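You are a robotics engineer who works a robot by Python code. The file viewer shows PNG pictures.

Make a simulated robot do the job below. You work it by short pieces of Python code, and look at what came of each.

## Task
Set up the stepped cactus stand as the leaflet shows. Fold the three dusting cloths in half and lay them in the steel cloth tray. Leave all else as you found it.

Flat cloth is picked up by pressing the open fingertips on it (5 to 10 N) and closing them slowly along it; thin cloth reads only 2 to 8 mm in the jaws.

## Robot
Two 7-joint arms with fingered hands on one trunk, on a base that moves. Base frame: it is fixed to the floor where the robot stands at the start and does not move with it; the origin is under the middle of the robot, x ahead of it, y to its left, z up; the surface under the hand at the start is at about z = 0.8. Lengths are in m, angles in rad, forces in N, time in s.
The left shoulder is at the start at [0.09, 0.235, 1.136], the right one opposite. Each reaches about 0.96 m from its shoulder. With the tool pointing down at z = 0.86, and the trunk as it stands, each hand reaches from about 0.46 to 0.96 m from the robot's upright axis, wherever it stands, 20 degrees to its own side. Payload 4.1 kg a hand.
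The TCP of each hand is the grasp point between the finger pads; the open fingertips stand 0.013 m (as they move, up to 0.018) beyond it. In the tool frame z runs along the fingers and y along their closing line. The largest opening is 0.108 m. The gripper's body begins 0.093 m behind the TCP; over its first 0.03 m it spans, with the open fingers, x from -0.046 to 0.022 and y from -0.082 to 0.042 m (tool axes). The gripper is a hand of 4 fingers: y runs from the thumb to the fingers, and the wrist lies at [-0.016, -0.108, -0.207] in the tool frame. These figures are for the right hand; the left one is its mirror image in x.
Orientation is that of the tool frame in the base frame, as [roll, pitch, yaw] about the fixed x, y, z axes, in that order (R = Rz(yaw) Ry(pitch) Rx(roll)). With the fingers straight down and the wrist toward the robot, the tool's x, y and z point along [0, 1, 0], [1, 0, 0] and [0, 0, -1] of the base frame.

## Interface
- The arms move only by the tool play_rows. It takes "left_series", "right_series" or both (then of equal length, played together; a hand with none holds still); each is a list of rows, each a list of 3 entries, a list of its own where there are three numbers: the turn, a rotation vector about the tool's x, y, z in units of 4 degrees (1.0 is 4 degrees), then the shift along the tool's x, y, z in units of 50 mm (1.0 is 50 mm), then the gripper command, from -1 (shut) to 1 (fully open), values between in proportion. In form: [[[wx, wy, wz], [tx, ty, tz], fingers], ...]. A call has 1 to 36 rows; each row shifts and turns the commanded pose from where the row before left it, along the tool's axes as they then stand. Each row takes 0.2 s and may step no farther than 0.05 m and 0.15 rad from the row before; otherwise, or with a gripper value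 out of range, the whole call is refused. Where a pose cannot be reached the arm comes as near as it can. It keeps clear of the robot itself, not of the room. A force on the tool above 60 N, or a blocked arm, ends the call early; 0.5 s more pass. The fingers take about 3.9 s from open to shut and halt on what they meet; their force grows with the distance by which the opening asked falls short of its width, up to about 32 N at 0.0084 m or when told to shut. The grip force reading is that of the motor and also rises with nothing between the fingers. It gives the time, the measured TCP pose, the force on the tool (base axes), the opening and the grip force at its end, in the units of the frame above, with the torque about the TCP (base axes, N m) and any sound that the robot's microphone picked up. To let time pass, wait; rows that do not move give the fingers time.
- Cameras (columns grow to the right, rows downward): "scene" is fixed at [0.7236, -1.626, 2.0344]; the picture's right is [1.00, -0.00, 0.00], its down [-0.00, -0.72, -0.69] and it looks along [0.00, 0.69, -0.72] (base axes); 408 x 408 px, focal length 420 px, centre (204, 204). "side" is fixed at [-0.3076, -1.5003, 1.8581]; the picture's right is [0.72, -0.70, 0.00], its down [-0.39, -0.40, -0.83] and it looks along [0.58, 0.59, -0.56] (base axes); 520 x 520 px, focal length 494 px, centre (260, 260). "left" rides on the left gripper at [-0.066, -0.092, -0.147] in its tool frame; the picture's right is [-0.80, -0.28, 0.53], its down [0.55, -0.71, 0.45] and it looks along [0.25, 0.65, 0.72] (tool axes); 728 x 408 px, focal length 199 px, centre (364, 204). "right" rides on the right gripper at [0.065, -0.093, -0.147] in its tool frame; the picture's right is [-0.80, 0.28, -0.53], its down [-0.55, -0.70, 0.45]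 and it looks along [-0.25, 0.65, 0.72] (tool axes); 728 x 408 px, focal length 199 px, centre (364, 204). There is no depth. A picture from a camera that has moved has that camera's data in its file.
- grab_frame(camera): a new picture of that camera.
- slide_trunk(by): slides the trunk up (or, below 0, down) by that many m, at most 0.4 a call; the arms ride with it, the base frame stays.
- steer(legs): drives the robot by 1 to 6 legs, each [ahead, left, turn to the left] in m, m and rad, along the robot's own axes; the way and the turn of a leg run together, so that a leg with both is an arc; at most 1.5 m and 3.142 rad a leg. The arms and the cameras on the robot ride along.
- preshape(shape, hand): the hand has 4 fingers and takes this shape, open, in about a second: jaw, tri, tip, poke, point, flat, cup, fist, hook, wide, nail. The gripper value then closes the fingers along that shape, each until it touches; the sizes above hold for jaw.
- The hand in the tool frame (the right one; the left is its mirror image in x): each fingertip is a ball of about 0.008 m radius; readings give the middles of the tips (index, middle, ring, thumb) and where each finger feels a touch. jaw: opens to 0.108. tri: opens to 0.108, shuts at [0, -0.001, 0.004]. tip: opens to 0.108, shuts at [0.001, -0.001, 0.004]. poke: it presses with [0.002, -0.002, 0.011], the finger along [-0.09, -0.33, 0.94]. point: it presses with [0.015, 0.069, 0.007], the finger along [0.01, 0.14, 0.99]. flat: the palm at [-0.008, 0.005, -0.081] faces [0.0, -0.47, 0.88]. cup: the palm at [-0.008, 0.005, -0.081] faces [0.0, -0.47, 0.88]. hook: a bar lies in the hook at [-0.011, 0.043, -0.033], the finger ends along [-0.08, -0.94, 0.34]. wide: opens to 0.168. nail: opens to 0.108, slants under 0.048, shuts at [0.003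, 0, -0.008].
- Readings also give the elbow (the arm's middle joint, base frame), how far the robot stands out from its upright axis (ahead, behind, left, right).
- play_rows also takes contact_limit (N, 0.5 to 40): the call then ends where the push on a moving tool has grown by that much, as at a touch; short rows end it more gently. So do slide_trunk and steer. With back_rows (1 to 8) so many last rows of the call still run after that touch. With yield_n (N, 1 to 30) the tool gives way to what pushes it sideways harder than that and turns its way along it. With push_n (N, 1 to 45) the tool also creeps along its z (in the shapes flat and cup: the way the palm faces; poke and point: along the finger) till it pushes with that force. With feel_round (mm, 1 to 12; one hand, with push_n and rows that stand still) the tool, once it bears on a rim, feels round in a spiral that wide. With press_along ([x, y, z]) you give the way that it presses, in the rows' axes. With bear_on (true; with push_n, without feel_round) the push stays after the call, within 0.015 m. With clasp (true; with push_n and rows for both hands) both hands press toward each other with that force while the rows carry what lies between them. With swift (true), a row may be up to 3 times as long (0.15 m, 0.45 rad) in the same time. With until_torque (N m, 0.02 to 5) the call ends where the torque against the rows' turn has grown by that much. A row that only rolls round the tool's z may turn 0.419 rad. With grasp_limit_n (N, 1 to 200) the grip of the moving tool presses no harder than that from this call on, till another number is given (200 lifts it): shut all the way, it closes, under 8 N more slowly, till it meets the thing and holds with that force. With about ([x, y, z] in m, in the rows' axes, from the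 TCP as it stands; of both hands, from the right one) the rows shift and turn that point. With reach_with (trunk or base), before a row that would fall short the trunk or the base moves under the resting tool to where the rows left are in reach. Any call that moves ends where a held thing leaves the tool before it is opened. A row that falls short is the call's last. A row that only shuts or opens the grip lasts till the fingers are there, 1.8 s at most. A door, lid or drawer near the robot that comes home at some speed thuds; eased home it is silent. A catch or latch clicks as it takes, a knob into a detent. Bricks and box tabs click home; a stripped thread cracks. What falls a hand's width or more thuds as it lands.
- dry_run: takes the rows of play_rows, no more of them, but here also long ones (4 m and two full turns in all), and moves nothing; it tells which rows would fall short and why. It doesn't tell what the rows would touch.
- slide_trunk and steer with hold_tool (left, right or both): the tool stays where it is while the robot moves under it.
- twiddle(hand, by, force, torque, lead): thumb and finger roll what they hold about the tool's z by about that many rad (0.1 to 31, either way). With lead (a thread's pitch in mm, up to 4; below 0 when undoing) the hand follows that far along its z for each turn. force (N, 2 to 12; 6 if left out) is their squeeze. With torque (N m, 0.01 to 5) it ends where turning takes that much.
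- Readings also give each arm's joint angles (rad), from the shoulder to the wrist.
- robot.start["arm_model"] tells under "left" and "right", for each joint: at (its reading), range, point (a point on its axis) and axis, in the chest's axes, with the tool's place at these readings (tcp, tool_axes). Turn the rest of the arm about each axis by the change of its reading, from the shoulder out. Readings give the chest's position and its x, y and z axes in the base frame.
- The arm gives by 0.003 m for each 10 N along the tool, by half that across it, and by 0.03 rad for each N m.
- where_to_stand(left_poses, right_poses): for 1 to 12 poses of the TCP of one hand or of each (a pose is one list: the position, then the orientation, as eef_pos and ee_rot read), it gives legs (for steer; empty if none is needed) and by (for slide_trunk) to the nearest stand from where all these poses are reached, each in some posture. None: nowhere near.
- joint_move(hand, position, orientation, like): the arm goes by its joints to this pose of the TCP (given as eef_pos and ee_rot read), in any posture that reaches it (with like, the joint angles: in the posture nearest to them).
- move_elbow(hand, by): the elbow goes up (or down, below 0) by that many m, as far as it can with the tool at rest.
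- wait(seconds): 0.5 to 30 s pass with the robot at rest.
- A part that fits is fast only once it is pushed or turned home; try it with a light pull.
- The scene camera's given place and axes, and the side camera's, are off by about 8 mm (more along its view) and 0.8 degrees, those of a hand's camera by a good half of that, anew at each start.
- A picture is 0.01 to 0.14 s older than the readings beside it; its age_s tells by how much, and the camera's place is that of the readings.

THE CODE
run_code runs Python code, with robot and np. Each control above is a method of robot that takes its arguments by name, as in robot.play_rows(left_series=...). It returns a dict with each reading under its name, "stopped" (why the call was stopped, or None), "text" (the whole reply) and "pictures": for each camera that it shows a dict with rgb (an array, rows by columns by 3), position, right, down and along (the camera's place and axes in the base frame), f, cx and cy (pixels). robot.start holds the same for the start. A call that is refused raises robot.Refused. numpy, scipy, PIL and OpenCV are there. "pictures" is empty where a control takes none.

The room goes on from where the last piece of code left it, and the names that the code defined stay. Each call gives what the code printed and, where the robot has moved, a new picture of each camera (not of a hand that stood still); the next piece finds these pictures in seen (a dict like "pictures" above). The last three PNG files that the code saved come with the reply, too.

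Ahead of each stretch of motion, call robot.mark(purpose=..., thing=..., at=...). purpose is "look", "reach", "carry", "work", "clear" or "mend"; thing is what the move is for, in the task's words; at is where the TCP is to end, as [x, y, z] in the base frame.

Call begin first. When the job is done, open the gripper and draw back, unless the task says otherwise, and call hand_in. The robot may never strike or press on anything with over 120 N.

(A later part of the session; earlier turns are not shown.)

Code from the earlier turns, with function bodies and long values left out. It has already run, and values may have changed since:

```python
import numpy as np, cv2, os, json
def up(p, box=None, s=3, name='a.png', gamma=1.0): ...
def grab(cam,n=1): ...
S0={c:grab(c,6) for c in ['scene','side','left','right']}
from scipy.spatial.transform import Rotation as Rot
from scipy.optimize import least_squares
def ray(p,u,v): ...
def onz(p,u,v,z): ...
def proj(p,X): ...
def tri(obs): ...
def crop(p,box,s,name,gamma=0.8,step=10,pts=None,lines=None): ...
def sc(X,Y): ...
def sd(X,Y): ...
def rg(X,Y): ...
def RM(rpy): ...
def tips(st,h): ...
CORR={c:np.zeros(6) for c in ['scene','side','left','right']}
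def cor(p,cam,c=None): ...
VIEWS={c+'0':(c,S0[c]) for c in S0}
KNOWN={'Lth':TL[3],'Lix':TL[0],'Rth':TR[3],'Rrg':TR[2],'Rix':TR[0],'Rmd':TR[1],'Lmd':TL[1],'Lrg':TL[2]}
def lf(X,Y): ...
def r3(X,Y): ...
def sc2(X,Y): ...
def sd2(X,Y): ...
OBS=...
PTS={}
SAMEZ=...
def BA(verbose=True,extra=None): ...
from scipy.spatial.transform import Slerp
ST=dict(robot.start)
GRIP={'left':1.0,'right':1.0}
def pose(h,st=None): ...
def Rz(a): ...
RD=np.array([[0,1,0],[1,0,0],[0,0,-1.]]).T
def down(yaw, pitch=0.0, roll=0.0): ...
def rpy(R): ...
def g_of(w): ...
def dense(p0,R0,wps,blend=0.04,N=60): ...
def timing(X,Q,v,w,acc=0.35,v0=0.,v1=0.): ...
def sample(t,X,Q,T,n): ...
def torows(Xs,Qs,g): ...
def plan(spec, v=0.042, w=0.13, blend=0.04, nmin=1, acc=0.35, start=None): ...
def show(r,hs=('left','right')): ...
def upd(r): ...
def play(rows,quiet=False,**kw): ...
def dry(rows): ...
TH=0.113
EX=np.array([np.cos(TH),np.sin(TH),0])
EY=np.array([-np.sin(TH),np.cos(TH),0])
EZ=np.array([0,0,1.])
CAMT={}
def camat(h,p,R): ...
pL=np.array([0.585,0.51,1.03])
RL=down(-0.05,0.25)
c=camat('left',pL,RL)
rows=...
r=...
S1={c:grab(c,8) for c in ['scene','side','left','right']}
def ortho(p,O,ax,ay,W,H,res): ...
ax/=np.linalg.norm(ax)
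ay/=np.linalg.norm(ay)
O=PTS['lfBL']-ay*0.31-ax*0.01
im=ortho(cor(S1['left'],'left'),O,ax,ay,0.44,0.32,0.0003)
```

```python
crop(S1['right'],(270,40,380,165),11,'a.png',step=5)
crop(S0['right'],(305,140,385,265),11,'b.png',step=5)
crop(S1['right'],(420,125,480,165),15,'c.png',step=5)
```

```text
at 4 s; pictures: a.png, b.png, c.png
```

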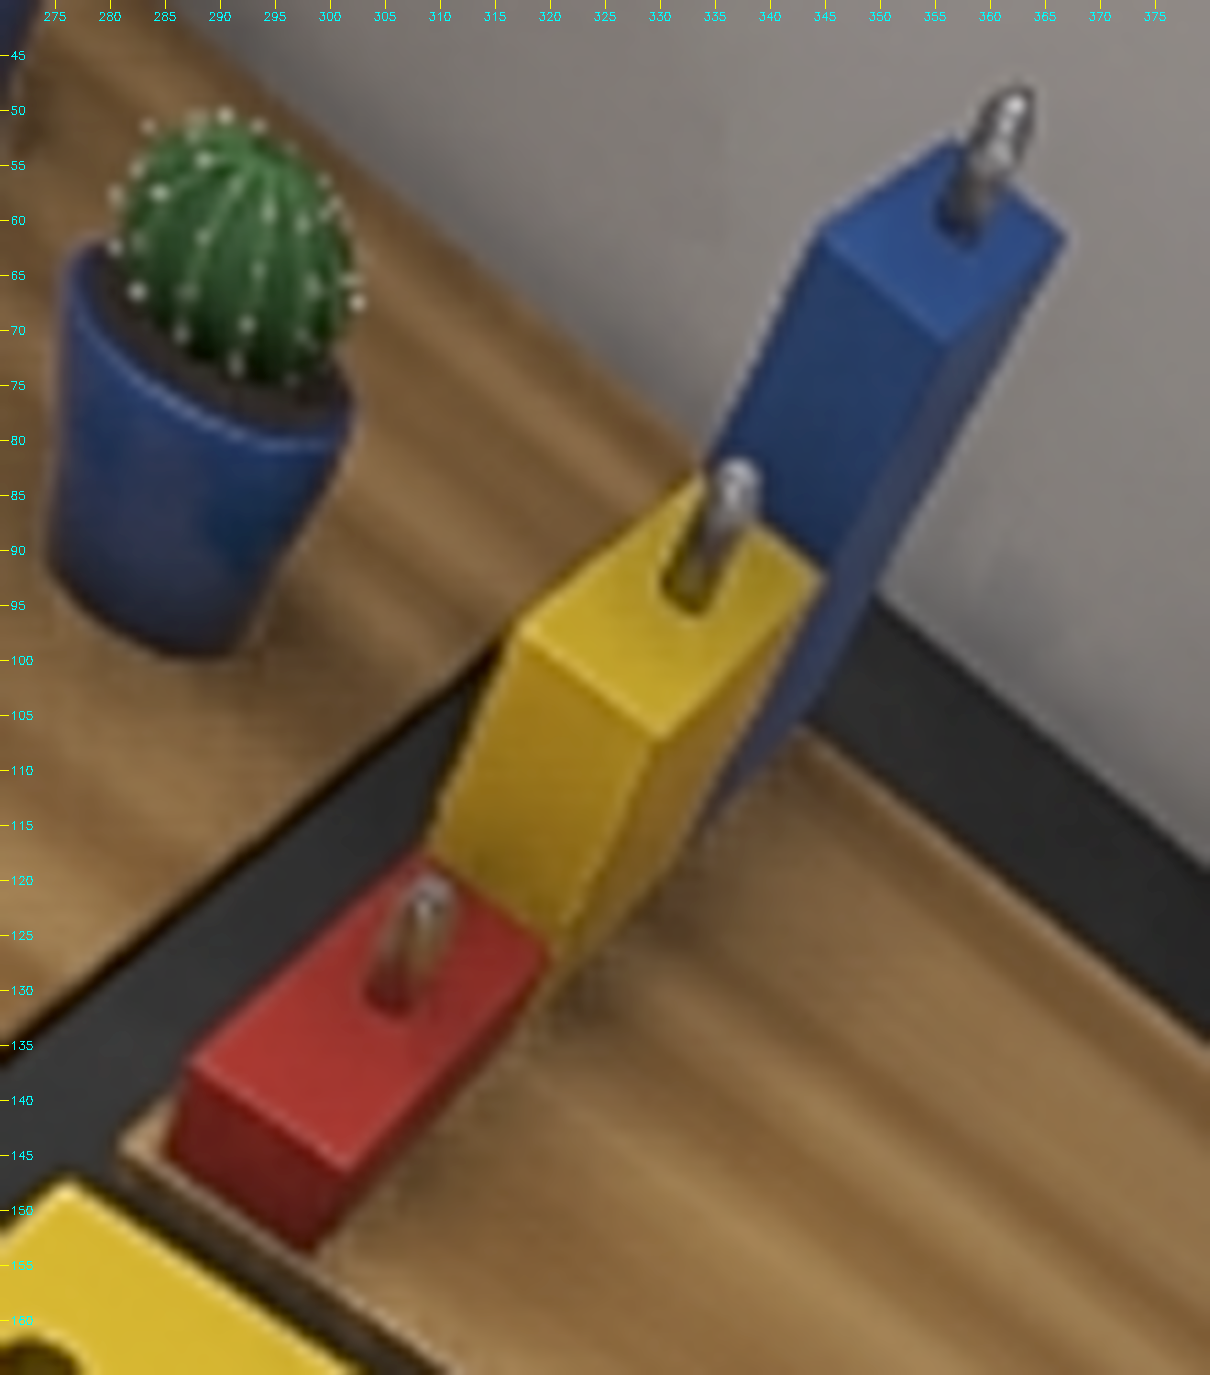

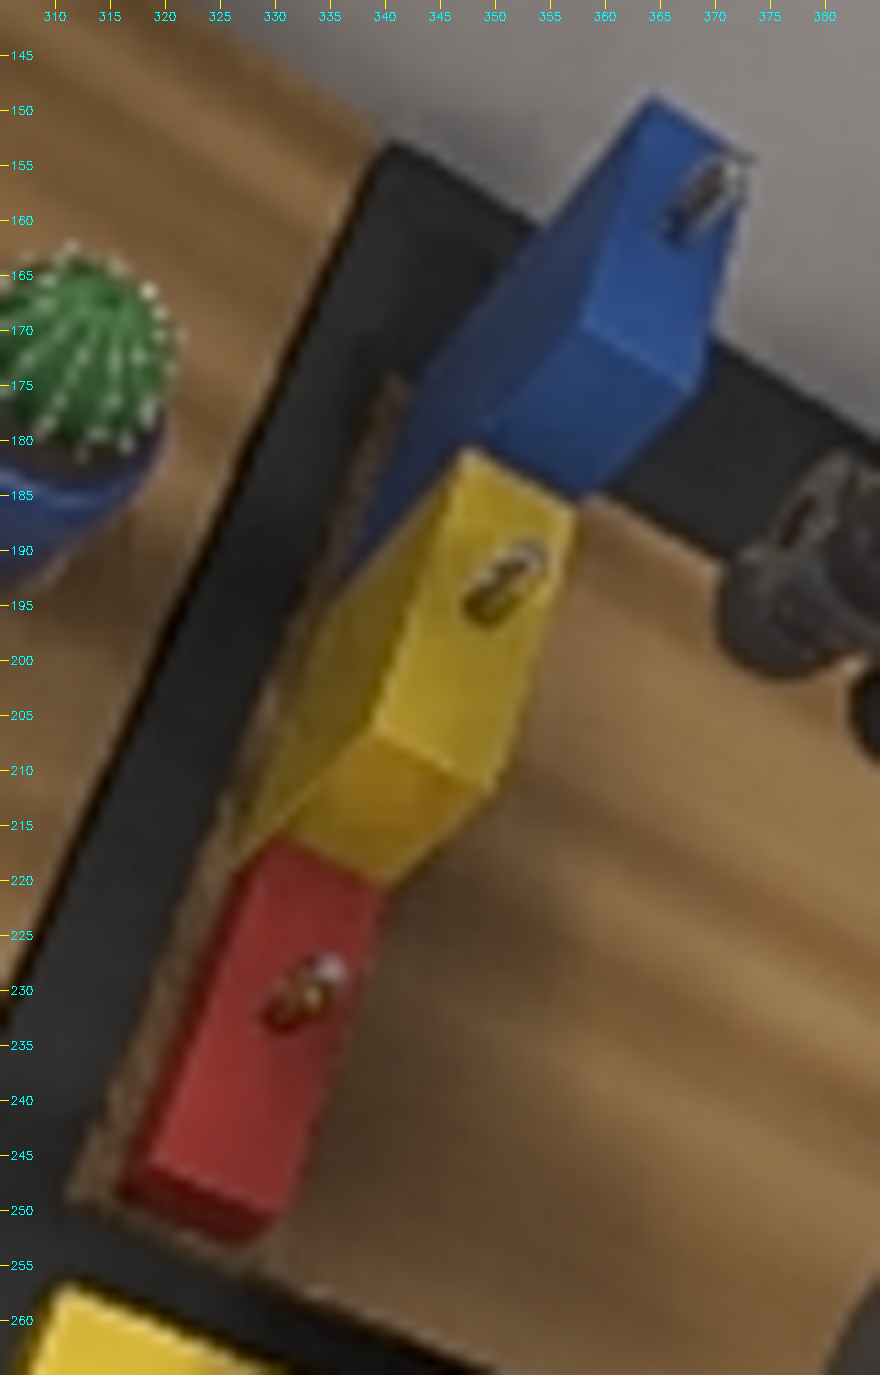

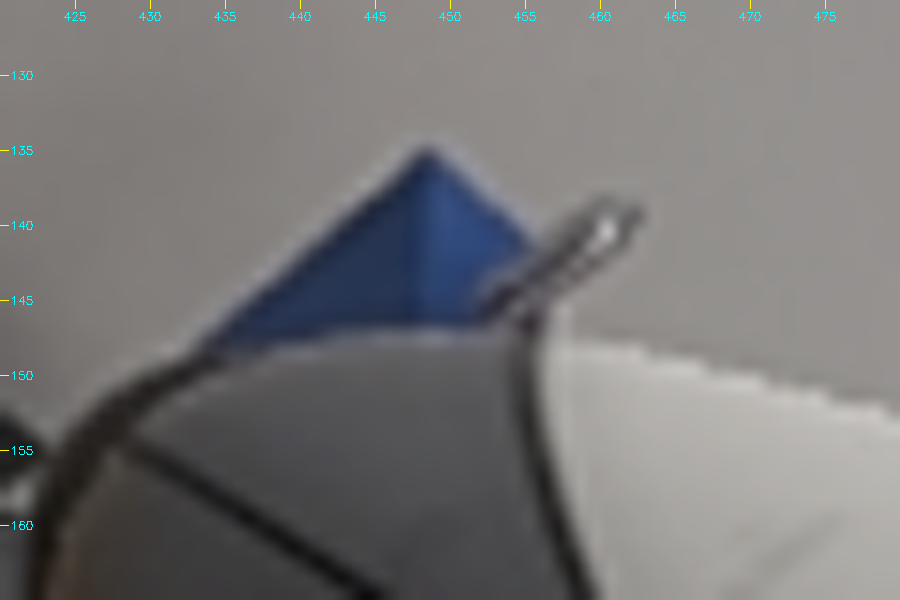

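```python
VIEWS.update({c+'1':(c,S1[c]) for c in ['left','right']})
def a1(X,Y): return (270+X/11,40+Y/11)
def a0(X,Y): return (305+X/11,140+Y/11)
def c1(X,Y): return (100+X/3,Y/3)
def l1(X,Y): return (380+X/5,Y/5)
OBS=[o for o in OBS if not(o[0] in('Rp1','Yp1','Bp1') and o[1]=='right0')]
new=[('Rp1','right1',a1(391,993)),('Yp1','right1',a1(685,594)),('Bp1','right1',a1(957,226)),
('Rp1','right0',a0(285,1012)),('Yp1','right0',a0(485,606)),('Bp1','right0',a0(682,222)),
# riser corners: colour, end(1 left), F/B front/back, o/i outer/inner
('Rs1Fo','right1',a1(187,1062)),('Rs1Fi','right1',a1(345,1170)),('Rs1Bo','right1',a1(422,850)),('Rs1Bi','right1',a1(555,950)),
('Ys1Fo','right1',a1(517,627)),('Ys1Fi','right1',a1(660,740)),('Ys1Bo','right1',a1(703,474)),('Ys1Bi','right1',a1(825,577)),
('Bs1Fo','right1',a1(815,232)),('Bs1Fi','right1',a1(945,342)),('Bs1Bo','right1',a1(955,135)),('Bs1Bi','right1',a1(1069,238)),
('Bs2Bi','right1',(420+428/15,125+143/15)),
('Rs1Fo','right0',a0(145,1162)),('Rs1Fi','right0',a0(285,1218)),('Rs1Bo','right0',a0(277,832)),('Rs1Bi','right0',a0(393,888)),
('Ys1Fo','right0',a0(372,730)),('Ys1Fi','right0',a0(494,790)),('Ys1Bo','right0',a0(466,446)),('Ys1Bi','right0',a0(579,508)),
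('Bs1Fo','right0',a0(580,326)),('Bs1Fi','right0',a0(695,392)),('Bs1Bo','right0',a0(652,92)),
('Yh1','right1',c1(520,493)),('Rh1','right1',c1(421,647)),('Bh1','right1',c1(237,889)),('Bh2','right1',c1(896,1154)),('Rh2','right1',c1(914,920)),
('Yc1B','right1',c1(528,441)),('Yc1F','right1',c1(449,514)),('Rc1B','right1',c1(437,574)),('Rc1F','right1',c1(322,688)),('Bc1B','right1',c1(271,774)),('Bc1F','right1',c1(75,982)),('Rc2F','right1',c1(930,999)),
('Yc1B','right0',rg(252,608)),('Yc1F','right0',rg(187,783)),('Yc2B','right0',rg(822,842)),('Yc2F','right0',rg(822,996)),
('Rc1B','right0',rg(196,886)),('Rc1F','right0',rg(110,1122)),('Rc2B','right0',rg(847,1088)),('Rc2F','right0',rg(849,1287)),('Bc1B','right0',rg(87,1268)),
('lfBL','left1',l1(657,1320)),('shFL','left1',(493,357)),('lfTL','left1',l1(25,528)),('lfTL','scene0',sc2(808,100)),
]
OBS+=[(n,v,*uv,0.4) for n,v,uv in new]
s=BA()
for n in sorted(PTS): 
    if n[0] in 'RYBl': print(n,PTS[n], np.round([PTS[n]@EX,PTS[n]@EY],4))
```

```text
cost 29.29567745999782 350
scene [-1.57    4.5039 -6.2842] [-0.0418 -1.2266 -1.0005]
side [ 1.652   3.8839 -1.2171] [-0.4878 -0.0346  0.2481]
left [ 1.0129 -3.4211 -0.9905] [0.2776 0.0602 0.018 ]
right [-4.6747  0.5188  1.501 ] [ 0.2918 -0.0133  0.5988]
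  res tblc scene0 [-1.4 -0.6]
  res lfBL scene0 [-0.2  1.4]
  res tbFR scene0 [-1.5 -0.2]
Bc1B [ 0.4386 -0.3533  0.8126] [ 0.3959 -0.4005]
Bc1F [ 0.3814 -0.3573  0.7995] [ 0.3387 -0.3981]
Bh1 [ 0.412  -0.3711  0.8144] [ 0.3675 -0.4151]
Bh2 [ 0.4414 -0.6053  0.8142] [ 0.3703 -0.6513]
Bp1 [ 0.788  -0.3097  0.908 ] [ 0.748  -0.3966]
Bp2 [ 0.812  -0.5457  0.909 ] [ 0.7453 -0.6337]
Bs1Bi [ 1.1352 -0.2447  0.8013] [ 1.1004 -0.3711]
Bs1Bo [ 0.8171 -0.2945  0.9072] [ 0.7787 -0.3847]
Bs1Fi [ 0.7537 -0.3249  0.9075] [ 0.7122 -0.4078]
Bs1Fo [ 0.7508 -0.3022  0.9072] [ 0.712  -0.3849]
Bs2Bi [ 1.1693 -0.6141  0.8034] [ 1.0926 -0.742 ]
Rc1B [ 0.5211 -0.3374  0.8145] [ 0.4798 -0.394 ]
Rc1F [ 0.4655 -0.3433  0.8135] [ 0.4238 -0.3936]
Rc2B [ 0.5563 -0.625   0.7909] [ 0.4823 -0.6837]
Rc2F [ 0.4949 -0.6052  0.8161] [ 0.4235 -0.6571]
Rh1 [ 0.4944 -0.3543  0.8145] [ 0.4513 -0.4078]
Rh2 [ 0.5211 -0.5892  0.8143] [ 0.4513 -0.6442]
Rp1 [ 0.6548 -0.3245  0.8291] [ 0.614  -0.3963]
Rp2 [ 0.6813 -0.5609  0.8285] [ 0.6137 -0.6342]
Rr1 [ 0.4992 -0.4037  0.8143] [ 0.4505 -0.4575]
Rr2 [ 0.5069 -0.4714  0.8143] [ 0.4505 -0.5256]
Rr3 [ 0.5149 -0.5388  0.8143] [ 0.4508 -0.5934]
Rs1Bi [ 0.6886 -0.3326  0.8274] [ 0.6467 -0.4081]
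Rs1Bo [ 0.6855 -0.3094  0.8278] [ 0.6462 -0.3847]
Rs1Fi [ 0.6237 -0.3395  0.827 ] [ 0.5814 -0.4077]
Rs1Fo [ 0.6212 -0.3158  0.8259] [ 0.5817 -0.3838]
Yc1B [ 0.6024 -0.3145  0.8145] [ 0.5631 -0.3804]
Yc1F [ 0.545  -0.3214  0.8149] [ 0.5053 -0.3808]
Yc2B [ 0.6483 -0.6108  0.7813] [ 0.5753 -0.68  ]
Yc2F [ 0.5818 -0.6024  0.7967] [ 0.5101 -0.6642]
Yh1 [ 0.5753 -0.3319  0.8146] [ 0.5342 -0.3946]
Yh2 [ 0.6019 -0.5665  0.8144] [ 0.5341 -0.6308]
Yp1 [ 0.7209 -0.3168  0.8682] [ 0.6805 -0.3961]
Yp2 [ 0.7473 -0.5525  0.869 ] [ 0.6803 -0.6332]
Yr1 [ 0.5805 -0.3817  0.8144] [ 0.5337 -0.4447]
Yr2 [ 0.5887 -0.4494  0.8144] [ 0.5342 -0.5129]
Yr3 [ 0.596  -0.5174  0.8144] [ 0.5339 -0.5813]
Ys1Bi [ 0.7555 -0.3249  0.867 ] [ 0.7141 -0.408 ]
Ys1Bo [ 0.7527 -0.3014  0.8671] [ 0.7139 -0.3843]
Ys1Fi [ 0.6897 -0.3321  0.8663] [ 0.6478 -0.4078]
Ys1Fo [ 0.686  -0.3092  0.867 ] [ 0.6468 -0.3846]
lfBL [0.6097 0.3868 0.8046] [0.6494 0.3156]
lfBR [ 0.6558 -0.0327  0.8075] [ 0.6479 -0.1064]
lfTL [0.7578 0.4015 1.0674] [0.7982 0.3135]
lfTR [ 0.8046 -0.0169  1.0654] [ 0.7975 -0.1075]
at 4 s; pictures: none, as the robot has not moved
```

```python
from scipy.ndimage import map_coordinates
PR=dict(sa=0.6803,sb=-0.5148,syaw=0.0,z0=0.8278,dz=0.04,pitch=0.0665,hs=0.118,rw=0.0235,
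        Ra=0.4512,Rb=-0.526,Ryaw=0.,Ya=0.5341,Yb=-0.5128,Yyaw=0.,Ba=0.3689,Bb=-0.5332,Byaw=0.012,
        L=0.264,W=0.057,zt=0.8144,rs=0.068,rr=0.020,hr=0.0045)
def W3(a,b,z): return a*EX+b*EY+z*EZ
def frame(obj,P):
    if obj=='S': return W3(P['sa'],P['sb'],P['z0']),Rz(TH+P['syaw'])
    return W3(P[obj+'a'],P[obj+'b'],P['zt']),Rz(TH+P[obj+'yaw'])
KI={'R':-1,'Y':0,'B':1}
def seg(A,B,n,m=0.12): 
    t=np.linspace(m,1-m,n)[:,None]; return np.array(A)*(1-t)+np.array(B)*t
def circ(c,r,n):
    t=np.arange(n)*2*np.pi/n; return np.array(c)+r*np.stack([np.cos(t),np.sin(t),0*t],1)
def plank_curves(P):
    L,W=P['L']/2,P['W']/2
    return {'eF':seg((-W,L,0),(-W,-L,0),24,.03),'eB':seg((W,-L,0),(W,L,0),24,.03),'e1':seg((W,L,0),(-W,L,0),8),'e2':seg((-W,-L,0),(W,-L,0),8),
      'h1':circ((0,P['hs'],0),P['hr'],10),'h2':circ((0,-P['hs'],0),P['hr'],10),
      'r1':circ((0,P['rs'],0),P['rr'],20),'r2':circ((0,0,0),P['rr'],20),'r3':circ((0,-P['rs'],0),P['rr'],20)}
def riser_curves(P,c,e):
    k=KI[c]; s=1 if e==1 else -1; x0,x1=(k-.5)*P['pitch'],(k+.5)*P['pitch']; z=(k+1)*P['dz']
    yo,yi=s*(P['hs']+P['rw']/2),s*(P['hs']-P['rw']/2)
    d={'o':seg((x0,yo,z),(x1,yo,z),7),'i':seg((x0,yi,z),(x1,yi,z),7),'F':seg((x0,yo,z),(x0,yi,z),4,.2),'B':seg((x1,yo,z),(x1,yi,z),4,.2)}
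    if k>=0:
        d['vo']=seg((x0,yo,z),(x0,yo,z-P['dz']),5,.2); d['vi']=seg((x0,yi,z),(x0,yi,z-P['dz']),5,.2)
    return d
def curves(P):
    out={}
    pc=plank_curves(P)
    for c in 'RYB':
        o,R=frame(c,P)
        for k,v in pc.items(): out[c+k]=o+v@R.T
        o,R=frame('S',P)
        for e in(1,2):
            for k,v in riser_curves(P,c,e).items(): out['S%s%d%s'%(c,e,k)]=o+v@R.T
    return out
def iscol(rgb,c):
    r,g,b=rgb[...,0]+1.,rgb[...,1]+1.,rgb[...,2]+1.
    if c=='R': return (r>1.7*g)&(r>1.7*b)&(r>45)
    if c=='Y': return (g>2.0*b)&(g>0.68*r)&(r>60)
    if c=='B': return (b>1.5*r)&(b>45)
def edge_meas(p,uv,closed,col,rad=1.6,thr=7,inner=None):
    im=p['rgb'].astype(float)
    tg=(np.roll(uv,-1,0)-np.roll(uv,1,0)) if closed else np.gradient(uv,axis=0)
    tg/=np.linalg.norm(tg,axis=1)[:,None]; nr=np.stack([-tg[:,1],tg[:,0]],1)
    s=np.arange(-rad-1.5,rad+1.51,0.125)
    prof=0
    for o in(-0.7,0,0.7):
        G=uv[:,None]+nr[:,None]*s[None,:,None]+tg[:,None]*o-0.5
        prof=prof+np.stack([map_coordinates(im[...,k],[G[...,1],G[...,0]],order=1,mode='nearest') for k in range(3)],-1)/3
    gr=np.linalg.norm(prof[:,8:]-prof[:,:-8],axis=2); sm=s[4:-4]
    out=[]
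    for i in range(len(uv)):
        if not(3<uv[i,0]<im.shape[1]-3 and 3<uv[i,1]<im.shape[0]-3): continue
        g=gr[i]*(np.abs(sm)<=rad); j=int(np.argmax(g))
        if g[j]<thr or abs(sm[j])>rad-0.1: continue
        lo,hi=max(j-6,0),min(j+7,len(sm)); w=np.clip(gr[i,lo:hi]-0.6*g[j],0,None); x=(sm[lo:hi]*w).sum()/w.sum()
        if col and not(iscol(prof[i,max(j+4-12,0)],col) or iscol(prof[i,min(j+4+12,len(s)-1)],col)): continue
        out.append((i,uv[i]+nr[i]*x,nr[i],g[j]))
    return out
HM=np.zeros((408,728),np.uint8)
cv2.fillPoly(HM,[np.array([(362,200),(385,168),(428,145),(470,145),(600,185),(728,160),(728,408),(600,408),(470,270),(425,312),(370,316),(350,337),(340,315),(345,285),(385,250),(392,228)],np.int32)],1)
def cams_for(v): return cor(VIEWS[v][1],VIEWS[v][0])
EDG={}
def collect(v,keys=None,rad=1.6,skip=()):
    q=cams_for(v); C=curves(PR); L=[]
    for k,X in C.items():
        if keys is not None and not any(k.startswith(x) for x in keys): continue
        if any(k.startswith(x) for x in skip): continue
        col=k[1] if k[0]=='S' else k[0]; closed=k[0]!='S' and k[1] in'hr'
        if ((X-q['position'])@q['along']).min()<0.03: continue
        uv=proj(q,X)
        for i,m,n,g in edge_meas(q,uv,closed,col,rad):
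            if VIEWS[v][0]=='right' and HM[int(m[1]),int(m[0])]: continue
            L.append((k,i,m,n))
    EDG[v]=L; return L
def modelpts(P):
    D={}
    for c in 'RYB':
        o,R=frame(c,P)
        for n,x in (('h1',(0,P['hs'],0)),('h2',(0,-P['hs'],0)),('r1',(0,P['rs'],0)),('r2',(0,0,0)),('r3',(0,-P['rs'],0))): D[c+n]=o+R@x
        o,R=frame('S',P); k=KI[c]
        for e,s in((1,1),(2,-1)):
            D[c+'p%d'%e]=o+R@(k*P['pitch'],s*P['hs'],(k+1)*P['dz'])
            for f,sf in(('F',-.5),('B',.5)):
                for oi,so in(('o',.5),('i',-.5)): D['%ss%d%s%s'%(c,e,f,oi)]=o+R@((k+sf)*P['pitch'],s*(P['hs']+so*P['rw']),(k+1)*P['dz'])
    return D
OBS=[o for o in OBS if not(o[0][1]=='c' and o[0][0] in'RYB')]
POSEERR={}
def BA2(fixed=(),verbose=True,extra=None):
    MP=modelpts(PR)
    names=sorted({o[0] for o in OBS if o[0] not in KNOWN and o[0] not in MP})
    for n in names:
        if n not in PTS: PTS[n]=tri([(cams_for(o[1]),o[2],o[3]) for o in OBS if o[0]==n])[0]
    cams=['scene','side','left','right']; keys=[k for k in PR if k not in fixed]
    hv=[v for v in VIEWS if VIEWS[v][0] in('left','right')]
    x0=np.concatenate([CORR[c] for c in cams]+[[PR[k] for k in keys]]+[POSEERR.get(v,np.zeros(6)) for v in hv]+[PTS[n] for n in names])
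    n1=24+len(keys); n2=n1+6*len(hv)
    byv={v:[o for o in OBS if o[1]==v] for v in VIEWS}
    ED={v:([e[0] for e in L],[e[1] for e in L],np.array([e[2] for e in L]),np.array([e[3] for e in L])) for v,L in EDG.items() if L}
    def res(x,split=False):
        C={c:x[6*i:6*i+6] for i,c in enumerate(cams)}; P=dict(PR); P.update(zip(keys,x[24:n1]))
        D=dict(zip(names,x[n2:].reshape(-1,3))); D.update(KNOWN); D.update(modelpts(P)); CV=curves(P)
        r=[];L=[];E={}
        for v,(c,p) in VIEWS.items():
            cc=C[c].copy()
            if v in hv:
                pe=x[n1+6*hv.index(v):][:6]; cc+=pe; r.append(pe/np.array([.0005]*3+[.001]*3))
            q=cor(p,c,cc); os_=byv[v]
            if os_:
                e=proj(q,np.array([D[o[0]] for o in os_]))-np.array([o[2:4] for o in os_])
                r.append((e/np.array([o[4] for o in os_])[:,None]).ravel()); L+=[(o[0],v,ee) for o,ee in zip(os_,e)]
            if v in ED:
                ks,ii,m,nr=ED[v]; e=((proj(q,np.array([CV[k][i] for k,i in zip(ks,ii)]))-m)*nr).sum(1); r.append(e/0.5); E[v]=e
        if split: return L,E
        for c in cams:
            k=1 if c in('scene','side') else 0.55
            r.append(C[c]/(k*np.array([.008,.008,.012,.014,.014,.014])))
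        z=np.array([D[n][2] for n in SAMEZ[1]]); r.append((z-z.mean())/0.0007)
        if extra: r.append(extra(P,D))
        return np.concatenate(r)
    s=least_squares(res,x0,loss='soft_l1',f_scale=1.5,x_scale=0.01,max_nfev=25)
    x=s.x
    for i,c in enumerate(cams): CORR[c]=x[6*i:6*i+6]
    PR.update(zip(keys,map(float,x[24:n1])))
    for i,v in enumerate(hv): POSEERR[v]=x[n1+6*i:n1+6*i+6]
    for n,X in zip(names,x[n2:].reshape(-1,3)): PTS[n]=X
    if verbose:
        sd_=np.sqrt(np.diag(np.linalg.pinv(s.jac.T@s.jac)))
        print('cost',s.cost,len(s.fun))
        for i,c in enumerate(cams): print(c,(CORR[c][:3]*1000).round(1),np.degrees(CORR[c][3:]).round(2),'sd',(sd_[6*i:6*i+3]*1000).round(1),np.degrees(sd_[6*i+3:6*i+6]).round(2))
        print({k:'%.4f±%.4f'%(PR[k],sd_[24+i]) for i,k in enumerate(keys)})
        L,E=res(x,True)
        print({v:(len(e),round(float(np.sqrt((e**2).mean())),2)) for v,e in E.items()})
        for n,v,e in L:
            if np.abs(e).max()>1.3: print('  res',n,v,e.round(1))
        for v in hv: print(v,(POSEERR[v]*1000).round(1))
BA2(fixed=('L','W','rr','hr'),verbose=False)
for it in range(2):
    collect('right0',skip=('SR2','SY2','SB2'));collect('right1',skip=('SR2','SY2','SB2'))
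    BA2(verbose=it==1)
def overlay(v,box,s,name,keys=None):
    q=cams_for(v); C=curves(PR)
    crop(q,box,s,name,step=20,lines=[proj(q,X) for k,X in C.items() if keys is None or k.startswith(keys)],pts=[e[2] for e in EDG.get(v,[])] or None)
overlay('right1',(110,40,440,408),4,'a.png')
overlay('right0',(260,135,450,408),5,'b.png')
```

```text
cost 93.96111841043412 1067
scene [ 0.1  5.5 -2.6] [-0.01 -1.32 -0.87] sd [5.8 5.4 6.4] [0.17 0.2  0.21]
side [3.3 2.7 2.4] [-0.54 -0.13  0.35] sd [6.  5.3 6.4] [0.17 0.18 0.19]
left [ 1.2 -2.6 -1.2] [0.26 0.08 0.03] sd [3.  3.1 3.1] [0.31 0.35 0.2 ]
right [-5.4 -0.3  0.4] [ 0.14 -0.03  0.52] sd [3.5 2.1 2.2] [0.12 0.12 0.14]
{'sa': '0.6796±0.0020', 'sb': '-0.5135±0.0029', 'syaw': '-0.0032±0.0034', 'z0': '0.8268±0.0029', 'dz': '0.0397±0.0002', 'pitch': '0.0664±0.0003', 'hs': '0.1182±0.0004', 'rw': '0.0239±0.0002', 'Ra': '0.4503±0.0021', 'Rb': '-0.5252±0.0031', 'Ryaw': '-0.0004±0.0032', 'Ya': '0.5332±0.0020', 'Yb': '-0.5123±0.0030', 'Yyaw': '-0.0014±0.0033', 'Ba': '0.3678±0.0022', 'Bb': '-0.5325±0.0032', 'Byaw': '0.0102±0.0032', 'L': '0.2645±0.0009', 'W': '0.0560±0.0002', 'zt': '0.8149±0.0028', 'rs': '0.0681±0.0002', 'rr': '0.0195±0.0001', 'hr': '0.0050±0.0001'}
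{'right0': (318, 0.18), 'right1': (419, 0.19)}
  res tblc scene0 [-1.4 -0.8]
  res lfBL scene0 [-0.2  1.4]
  res tbFR scene0 [-1.6 -0.2]
left0 [-0.1 -0.  -0.1  0.  -0.  -0. ]
right0 [-0.1 -0.2 -0.   0.1  0.1 -0. ]
left1 [ 0.1 -0.   0.1  0.   0.1  0. ]
right1 [ 0.   0.2  0.  -0.  -0.2  0.2]
at 4 s; pictures: a.png, b.png
```

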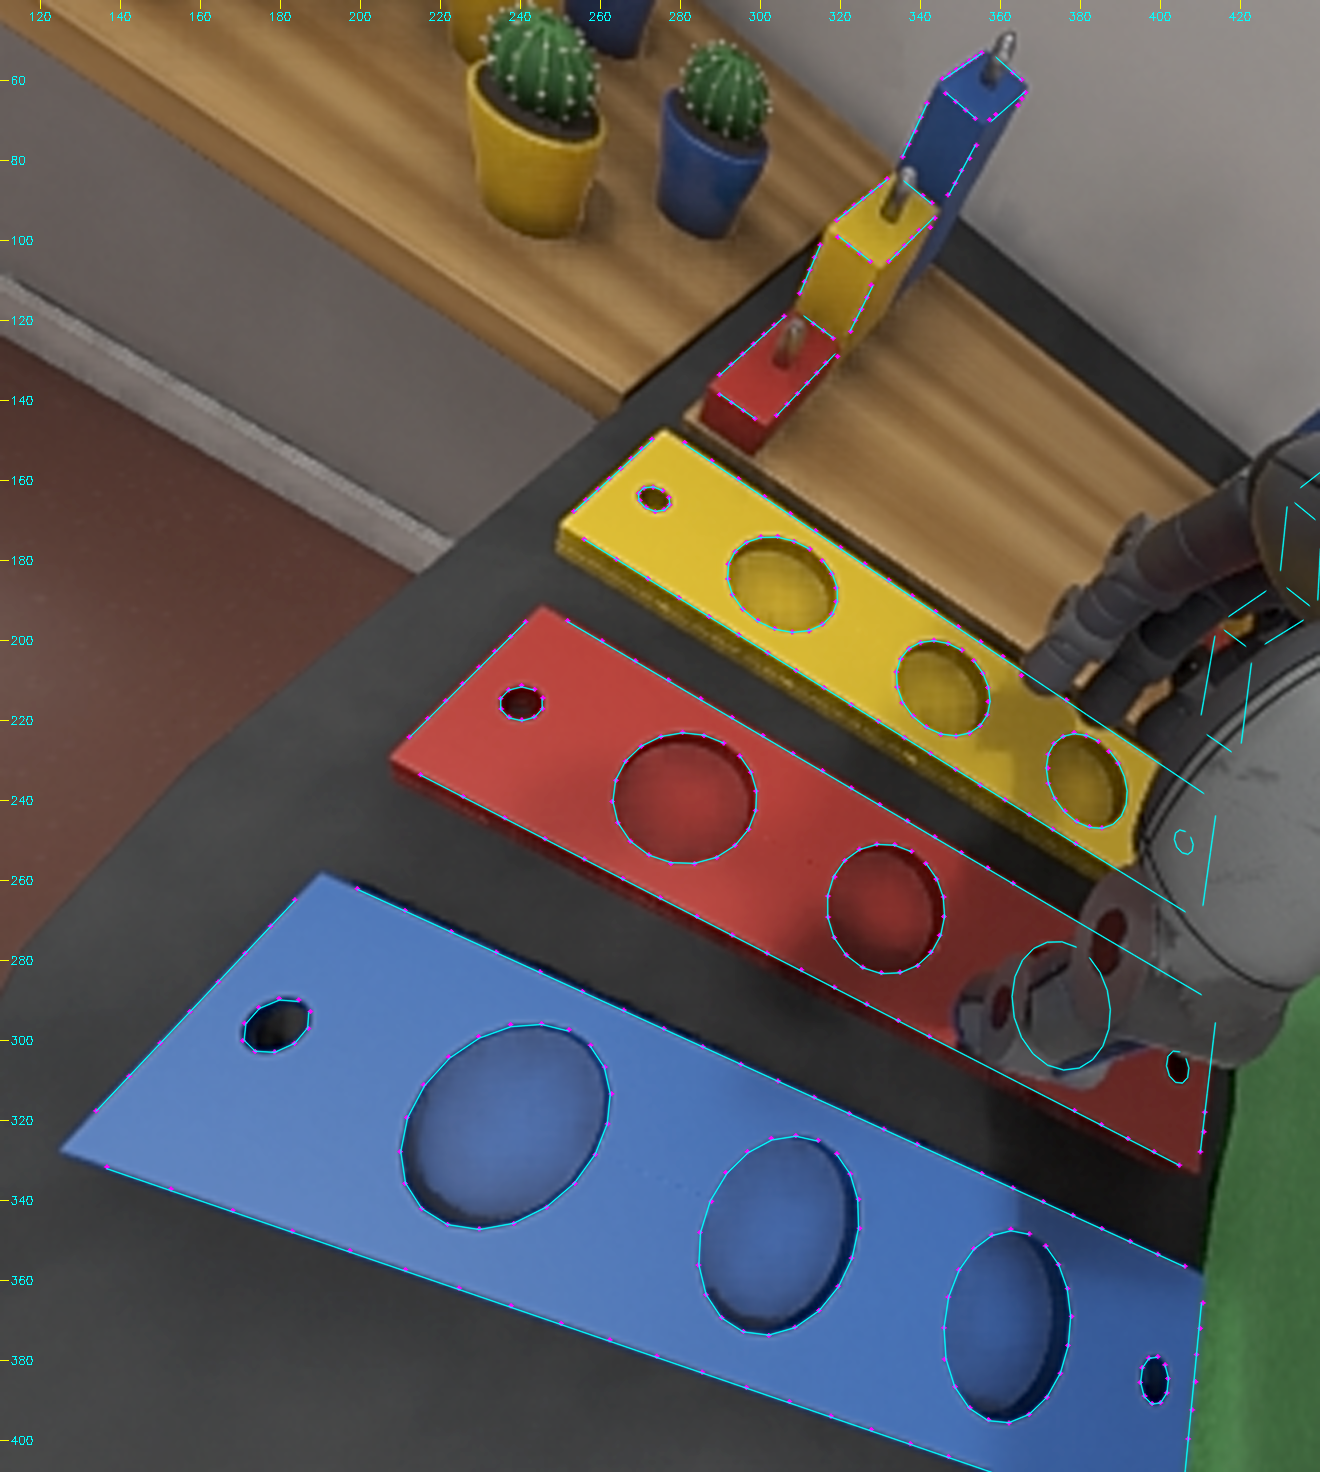

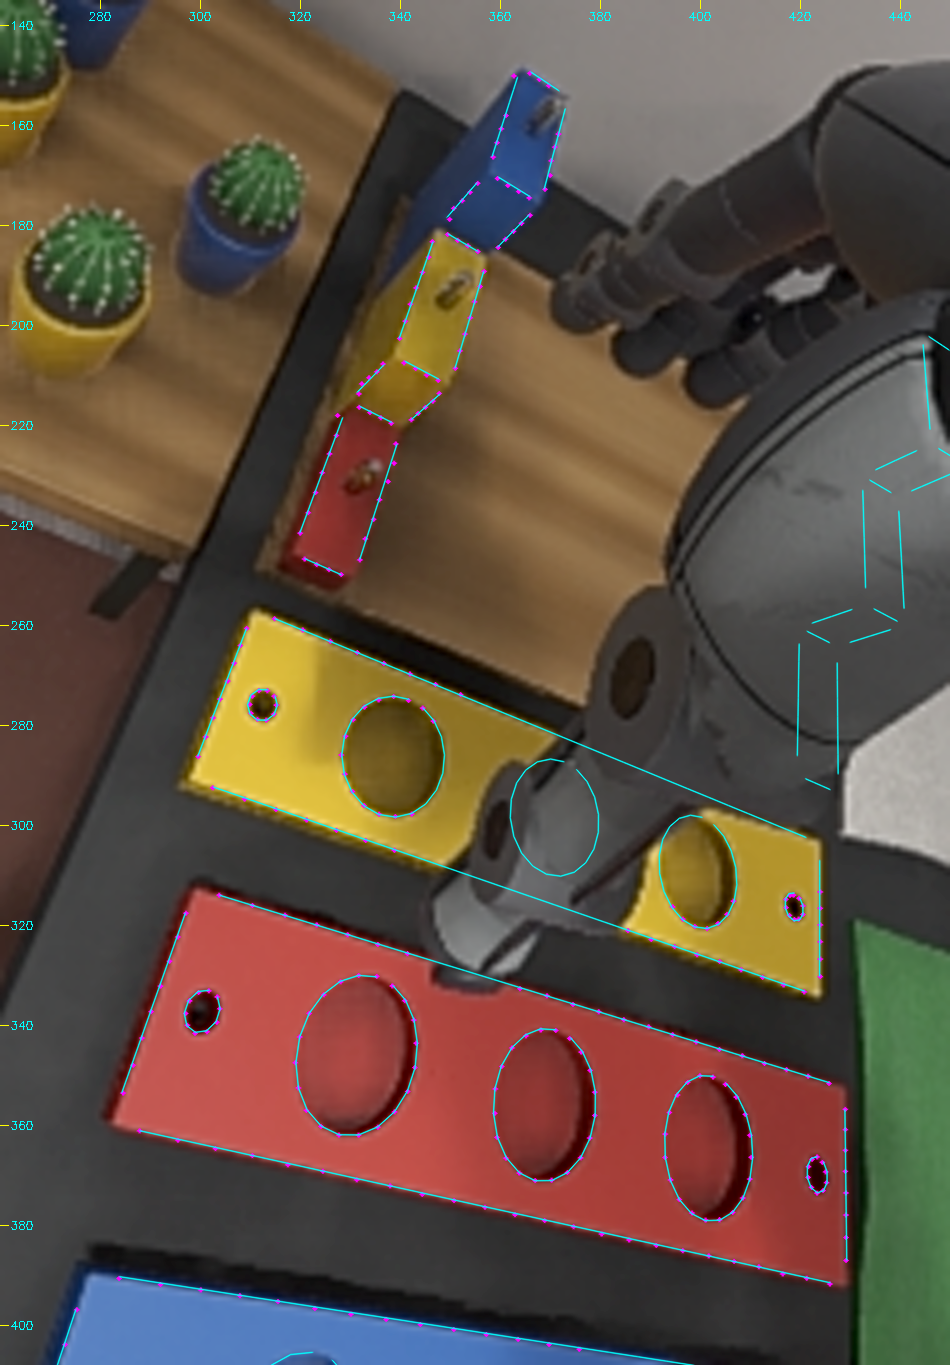

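```python
def mark(purpose,thing,at): robot.mark(purpose=purpose,thing=thing,at=[float(x) for x in at])
oR,_=frame('R',PR); Rg=down(TH+PR['Ryaw'])
pg=oR+0.005*EY; pg[2]=0.8165
print(pg)
# reach checks for all three planks
for c in 'RYB':
    o,_=frame(c,PR); o=o+0.005*EY; t=modelpts(PR)[c+'p1']/2+modelpts(PR)[c+'p2']/2+0.005*EY
    dry(plan({'right':[(o+[0,0,0.05],None),(o,None),(o+[0,0,0.07],None),(t+[0,0,0.06],None),(t+[0,0,0.012],None)]}))
mark('reach','red plank',pg)
r=play(plan({'right':[(pg+[0,0,0.02],Rg,g_of(0.069))]},v=0.03))
print(ST['right_fingertips'])
V=grab('right',4); VIEWS['right2']=('right',V)
collect('right2',skip=('SR2','SY2','SB2')); BA2()
```

```text
[ 0.5061 -0.4661  0.8165]
10 rows: every row is in reach
right fingertips at the last pose, as now bent (base frame): [[0.709, -0.422, 0.834], [0.712, -0.441, 0.835], [0.714, -0.458, 0.839], [0.625, -0.446, 0.836]]
11 rows: right hand would fall short: row 9 (row 9: joint 7 at its end (1 is at the shoulder); short by 0.009 m and 0.0 rad; another posture of the arm reaches the last pose; with reach_with the robot looks for a place from which the rows are in reach)
right fingertips at the last pose, as now bent (base frame): [[0.775, -0.415, 0.874], [0.778, -0.434, 0.875], [0.78, -0.451, 0.879], [0.691, -0.439, 0.876]]
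17 rows: right hand would fall short: row 13, 14, 15 (row 13: joint 7 at its end (1 is at the shoulder); short by 0.015 m and 0.0 rad; another posture of the arm reaches the last pose; with reach_with the robot looks for a place from which the rows are in reach)
right fingertips at the last pose, as now bent (base frame): [[0.841, -0.408, 0.913], [0.844, -0.426, 0.914], [0.846, -0.443, 0.918], [0.757, -0.431, 0.915]]
t 5.0 stopped: None
  right [ 0.5068 -0.4664  0.8358] [-3.14  -0.003  1.686] F [0.2, 0.5, 0.6] T [-0.18, 0.05, -0.03] w 0.0706 gf 0.1
   > right joints allow a turn about the tool's z of: [5.934, 0.0]
[[0.0084, 0.0422, 0.005], [-0.0102, 0.0425, 0.0034], [-0.0266, 0.043, -0.0006], [-0.0055, -0.042, 0.0031]]
cost 120.23362258789493 1434
scene [ 0.3  5.4 -1.5] [ 0.   -1.33 -0.87] sd [5.8 5.4 6. ] [0.17 0.2  0.21]
side [3.7 2.4 3.5] [-0.55 -0.15  0.35] sd [6.  5.3 6. ] [0.17 0.18 0.18]
left [ 1.3 -2.5 -1.3] [0.25 0.09 0.03] sd [2.9 3.  3.1] [0.31 0.35 0.2 ]
right [-5.4 -0.5  0.5] [ 0.12 -0.05  0.5 ] sd [3.5 2.1 2.2] [0.1  0.1  0.13]
{'sa': '0.6795±0.0020', 'sb': '-0.5133±0.0028', 'syaw': '-0.0030±0.0032', 'z0': '0.8267±0.0028', 'dz': '0.0398±0.0002', 'pitch': '0.0663±0.0003', 'hs': '0.1181±0.0003', 'rw': '0.0239±0.0001', 'Ra': '0.4503±0.0020', 'Rb': '-0.5251±0.0030', 'Ryaw': '-0.0002±0.0031', 'Ya': '0.5332±0.0020', 'Yb': '-0.5121±0.0029', 'Yyaw': '-0.0011±0.0032', 'Ba': '0.3680±0.0021', 'Bb': '-0.5324±0.0031', 'Byaw': '0.0104±0.0031', 'L': '0.2643±0.0008', 'W': '0.0559±0.0002', 'zt': '0.8150±0.0028', 'rs': '0.0680±0.0002', 'rr': '0.0196±0.0001', 'hr': '0.0051±0.0000'}
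{'right0': (318, 0.19), 'right1': (419, 0.19), 'right2': (361, 0.19)}
  res tblc scene0 [-1.5 -0.8]
  res lfBL scene0 [-0.2  1.4]
  res tbFR scene0 [-1.6 -0.1]
left0 [-0.1 -0.  -0.1  0.  -0.  -0. ]
right0 [-0.1 -0.2  0.   0.1  0.2 -0.2]
left1 [ 0.1 -0.   0.1  0.   0.1  0. ]
right1 [ 0.1  0.1 -0.   0.1  0.   0.2]
right2 [-0.   0.1  0.  -0.1 -0.3  0.1]
at 5 s; pictures: scene, right, side
```

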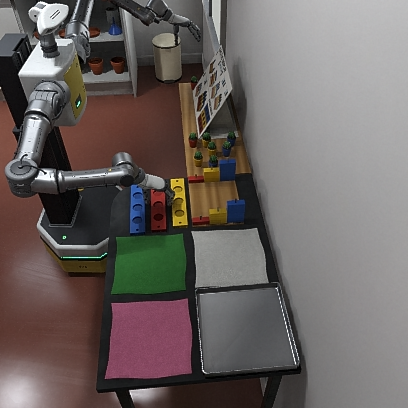

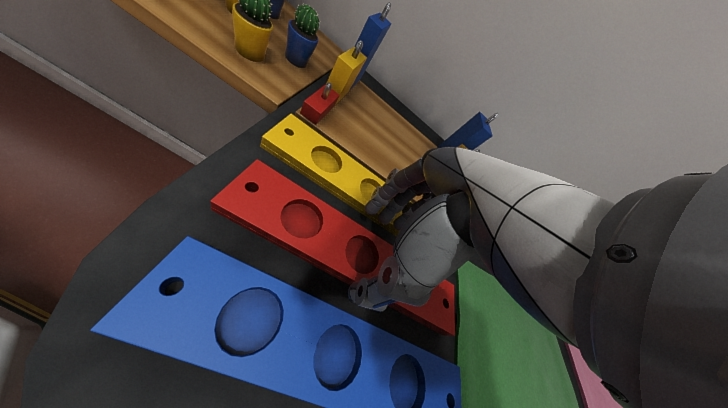

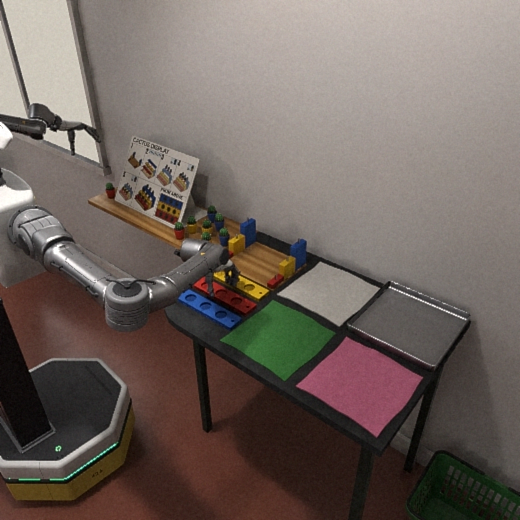

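```python
AM=robot.start['arm_model']
def chest(st=None):
    st=ST if st is None else st
    return np.array(st['chest position'],float),np.array(st['chest axes'],float).T
def fk(h,q,ch=None):
    m=AM[h]; R=np.eye(3); t=np.zeros(3); J=[]; A=[]
    for i in range(7):
        a=np.array(m['axis'][i]); a=a/np.linalg.norm(a); p=np.array(m['point'][i])
        J.append(R@p+t); A.append(R@a)
        Ri=Rot.from_rotvec(a*(q[i]-m['at'][i])).as_matrix()
        t=t+R@(p-Ri@p); R=R@Ri
    c,C=chest() if ch is None else ch
    return c+C@(R@np.array(m['tcp'])+t), C@R@np.array(m['tool_axes']).T, c+np.array(J)@C.T, np.array(A)@C.T
def ik(h,p,R,q0,ch=None,ez=None,wq=1e-3):
    rg_=np.array(AM[h]['range'])
    def f(q):
        a,B,J,_=fk(h,q,ch)
        r=[(a-p)*10,Rot.from_matrix(B@R.T).as_rotvec()*3,(q-q0)*wq]
        if ez is not None: r.append([(J[3][2]-ez)*1])
        return np.concatenate(r)
    s=least_squares(f,np.clip(q0,rg_[:,0]+1e-3,rg_[:,1]-1e-3),bounds=(rg_[:,0],rg_[:,1]))
    a,B,J,_=fk(h,s.x,ch)
    return s.x,np.linalg.norm(a-p),J
q=np.array(ST['right_joint angles']); print(q,ST['right_elbow'],ST['chest position'])
a,B,J,_=fk('right',q); print(a,rpy(B),J)
MP=modelpts(PR)
T={'Bpick':frame('B',PR)[0],'Ypick':frame('Y',PR)[0],'Rput':(MP['Rp1']+MP['Rp2'])/2+[0,0,.012],'Yput':(MP['Yp1']+MP['Yp2'])/2+[0,0,.012],'Bput':(MP['Bp1']+MP['Bp2'])/2+[0,0,.012],'Bup':(MP['Bp1']+MP['Bp2'])/2+[0,0,.06]}
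for k,p in T.items():
    for ez in(1.0,1.1,1.2,1.3):
        qq,e,J=ik('right',p,down(TH),q,ez=ez); print(k,ez,qq.round(2),round(e,4),J[3].round(2))
```

```text
[-0.033  1.504 -0.106  1.866 -1.819  0.824 -2.901] [0.096, -0.621, 1.094] [0.0025, -0.0001, 1.1232]
[ 0.5035 -0.4654  0.8388] [ 3.1382 -0.0005  1.6875] [[ 0.068  -0.1649  1.1237]
 [ 0.0672 -0.2384  1.1238]
 [ 0.0659 -0.3531  1.1163]
 [ 0.0941 -0.6206  1.0943]
 [ 0.2033 -0.6203  1.0794]
 [ 0.3972 -0.4943  1.0454]
 [ 0.4302 -0.4904  1.0016]]
Bpick 1.0 [-0.46  1.37  0.28  1.98 -1.87  0.85 -3.  ] 0.002 [ 0.01 -0.61  1.06]
Bpick 1.1 [-0.52  1.47  0.25  1.96 -1.81  0.72 -2.98] 0.0 [ 0.01 -0.62  1.1 ]
Bpick 1.2 [ 1.93  1.96 -2.57  1.98 -1.8   0.28 -2.8 ] 0.0003 [ 0.08 -0.6   1.24]
Bpick 1.3 [-0.66  2.16 -0.06  1.98 -2.11  0.09 -2.17] 0.0 [ 0.14 -0.57  1.3 ]
Ypick 1.0 [ 0.28  1.21 -0.19  1.66 -1.99  1.04 -3.  ] 0.0 [ 0.17 -0.59  1.  ]
Ypick 1.1 [ 0.53  1.46 -0.71  1.66 -1.82  0.74 -2.86] 0.0 [ 0.19 -0.61  1.1 ]
Ypick 1.2 [ 1.28  1.57 -1.73  1.67 -1.67  0.41 -2.75] 0.0 [ 0.22 -0.59  1.2 ]
Ypick 1.3 [ 1.84  1.41 -2.57  1.66 -1.39  0.08 -2.79] 0.0002 [ 0.27 -0.54  1.27]
Rput 1.0 [ 0.63  1.22 -0.53  1.44 -1.9   0.98 -3.  ] 0.0012 [ 0.25 -0.57  1.04]
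Rput 1.1 [ 0.82  1.35 -0.91  1.43 -1.73  0.79 -2.96] 0.0 [ 0.25 -0.58  1.1 ]
Rput 1.2 [ 1.4   1.41 -1.83  1.44 -1.39  0.44 -2.97] 0.0 [ 0.28 -0.56  1.2 ]
Rput 1.3 [ 1.61  1.37 -2.16  1.45 -1.24  0.3  -3.  ] 0.0016 [ 0.3  -0.54  1.23]
Yput 1.0 [ 0.98  1.22 -0.91  1.24 -1.75  0.9  -3.  ] 0.0055 [ 0.3  -0.55  1.1 ]
Yput 1.1 [ 1.09  1.26 -1.14  1.23 -1.63  0.81 -3.  ] 0.0044 [ 0.31 -0.55  1.13]
Yput 1.2 [ 1.26  1.29 -1.44  1.24 -1.49  0.68 -3.  ] 0.0044 [ 0.31 -0.54  1.16]
Yput 1.3 [ 1.4   1.3  -1.68  1.25 -1.38  0.59 -3.  ] 0.0054 [ 0.32 -0.54  1.19]
Bput 1.0 [ 1.22  1.14 -1.15  1.04 -1.66  0.87 -3.  ] 0.0159 [ 0.35 -0.51  1.14]
Bput 1.1 [ 1.27  1.15 -1.26  1.04 -1.6   0.83 -3.  ] 0.0156 [ 0.35 -0.51  1.15]
Bput 1.2 [ 1.32  1.16 -1.36  1.04 -1.54  0.79 -3.  ] 0.0155 [ 0.35 -0.51  1.16]
Bput 1.3 [ 1.37  1.17 -1.47  1.05 -1.48  0.75 -3.  ] 0.0157 [ 0.36 -0.51  1.17]
Bup 1.0 [ 1.27  1.16 -1.11  1.05 -1.67  0.96 -3.  ] 0.0171 [ 0.35 -0.51  1.16]
Bup 1.1 [ 1.32  1.17 -1.21  1.05 -1.61  0.92 -3.  ] 0.0168 [ 0.35 -0.51  1.17]
Bup 1.2 [ 1.37  1.18 -1.31  1.05 -1.55  0.88 -3.  ] 0.0167 [ 0.35 -0.51  1.18]
Bup 1.3 [ 1.42  1.19 -1.41  1.05 -1.5   0.84 -3.  ] 0.0167 [ 0.35 -0.51  1.19]
at 5 s; pictures: none, as the robot has not moved
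```

```python
crop(S0['right'],(150,75,335,220),7,'a.png',step=10)
crop(S0['left'],(480,30,728,240),5,'b.png',step=10,gamma=0.6)
crop(S1['left'],(395,195,515,295),10,'c.png',step=10,gamma=0.55)
sdc=cams_for('side0')
for n,uv in {'leg FL':(520/2.5,1075/2.5),'leg BR':(1023/2.5,1178/2.5),'basket':(1020/2.5,1270/2.5)}.items():
    X=onz(sdc,*uv,0.0 if n!='basket' else 0.2); print(n,X,X@EX,X@EY)
def chat(x,y,hd,z=1.1232): return np.array([x,y,z]),Rz(hd)
for b in(-0.1,-0.15,-0.2,-0.3):
    for hd in(0,):
        o=b*EY; print('base b',b)
        for k,p in T.items():
            qq,e,J=ik('right',p,down(TH),q,ch=chat(o[0],o[1],hd),ez=1.1); print('  ',k,qq.round(2),round(e,4),J[3].round(2))
```

```text
leg FL [ 0.4711 -0.3596  0.    ] 0.4275352218029738 -0.4104033669090508
leg BR [ 0.93   -1.0853  0.    ] 0.801660808981336 -1.1832401220206743
basket [ 0.6754 -1.2011  0.2   ] 0.5356092395357327 -1.2696359441345217
base b -0.1
   Bpick [-0.25  1.51  0.    2.23 -2.12  0.87 -2.5 ] 0.0 [ 0.07 -0.72  1.1 ]
   Ypick [ 0.73  1.39 -0.88  1.87 -2.08  0.88 -2.46] 0.0 [ 0.24 -0.69  1.1 ]
   Rput [ 0.93  1.27 -0.98  1.62 -1.97  0.9  -2.6 ] 0.0 [ 0.3  -0.66  1.1 ]
   Yput [ 1.05  1.15 -0.96  1.39 -1.9   0.97 -2.75] 0.0 [ 0.34 -0.63  1.1 ]
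   Bput [ 1.15  0.99 -0.88  1.1  -1.88  1.05 -2.94] 0.0 [ 0.39 -0.58  1.1 ]
   Bup [ 1.15  0.96 -0.7   1.1  -1.97  1.2  -2.97] 0.0 [ 0.39 -0.58  1.1 ]
base b -0.15
   Bpick [ 0.03  1.53 -0.26  2.36 -2.25  0.98 -2.26] 0.0 [ 0.12 -0.77  1.1 ]
   Ypick [ 0.85  1.33 -0.98  1.95 -2.18  0.96 -2.28] 0.0 [ 0.27 -0.73  1.1 ]
   Rput [ 1.    1.21 -1.03  1.7  -2.06  0.96 -2.44] 0.0 [ 0.32 -0.7   1.1 ]
   Yput [ 1.09  1.1  -0.98  1.46 -1.98  1.02 -2.61] 0.0 [ 0.36 -0.66  1.1 ]
   Bput [ 1.17  0.95 -0.9   1.18 -1.95  1.09 -2.8 ] 0.0 [ 0.4  -0.62  1.1 ]
   Bup [ 1.17  0.92 -0.73  1.18 -2.02  1.23 -2.85] 0.0 [ 0.41 -0.61  1.1 ]
base b -0.2
   Bpick [ 0.41  1.49 -0.63  2.47 -2.36  1.12 -2.03] 0.0 [ 0.18 -0.81  1.1 ]
   Ypick [ 0.96  1.25 -1.08  2.01 -2.25  1.05 -2.12] 0.0 [ 0.32 -0.75  1.1 ]
   Rput [ 1.07  1.14 -1.08  1.75 -2.14  1.03 -2.3 ] 0.0 [ 0.36 -0.72  1.1 ]
   Yput [ 1.14  1.03 -1.01  1.51 -2.05  1.07 -2.48] 0.0 [ 0.39 -0.69  1.1 ]
   Bput [ 1.2   0.9  -0.92  1.23 -2.02  1.13 -2.68] 0.0 [ 0.42 -0.65  1.1 ]
   Bup [ 1.2   0.87 -0.76  1.23 -2.07  1.27 -2.74] 0.0 [ 0.43 -0.64  1.1 ]
base b -0.3
   Bpick [ 0.86  1.18 -1.03  2.51 -2.44  1.45 -1.76] 0.0118 [ 0.33 -0.85  1.06]
   Ypick [ 1.16  1.04 -1.24  2.06 -2.34  1.23 -1.86] 0.0 [ 0.4  -0.79  1.1 ]
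   Rput [ 1.2   0.96 -1.18  1.79 -2.24  1.17 -2.06] 0.0 [ 0.42 -0.77  1.1 ]
   Yput [ 1.23  0.87 -1.08  1.56 -2.15  1.18 -2.27] 0.0 [ 0.44 -0.74  1.1 ]
   Bput [ 1.27  0.75 -0.96  1.28 -2.13  1.21 -2.49] 0.0 [ 0.47 -0.7   1.1 ]
   Bup [ 1.27  0.73 -0.8   1.28 -2.17  1.34 -2.56] 0.0 [ 0.47 -0.69  1.1 ]
at 5 s; pictures: a.png, b.png, c.png
```

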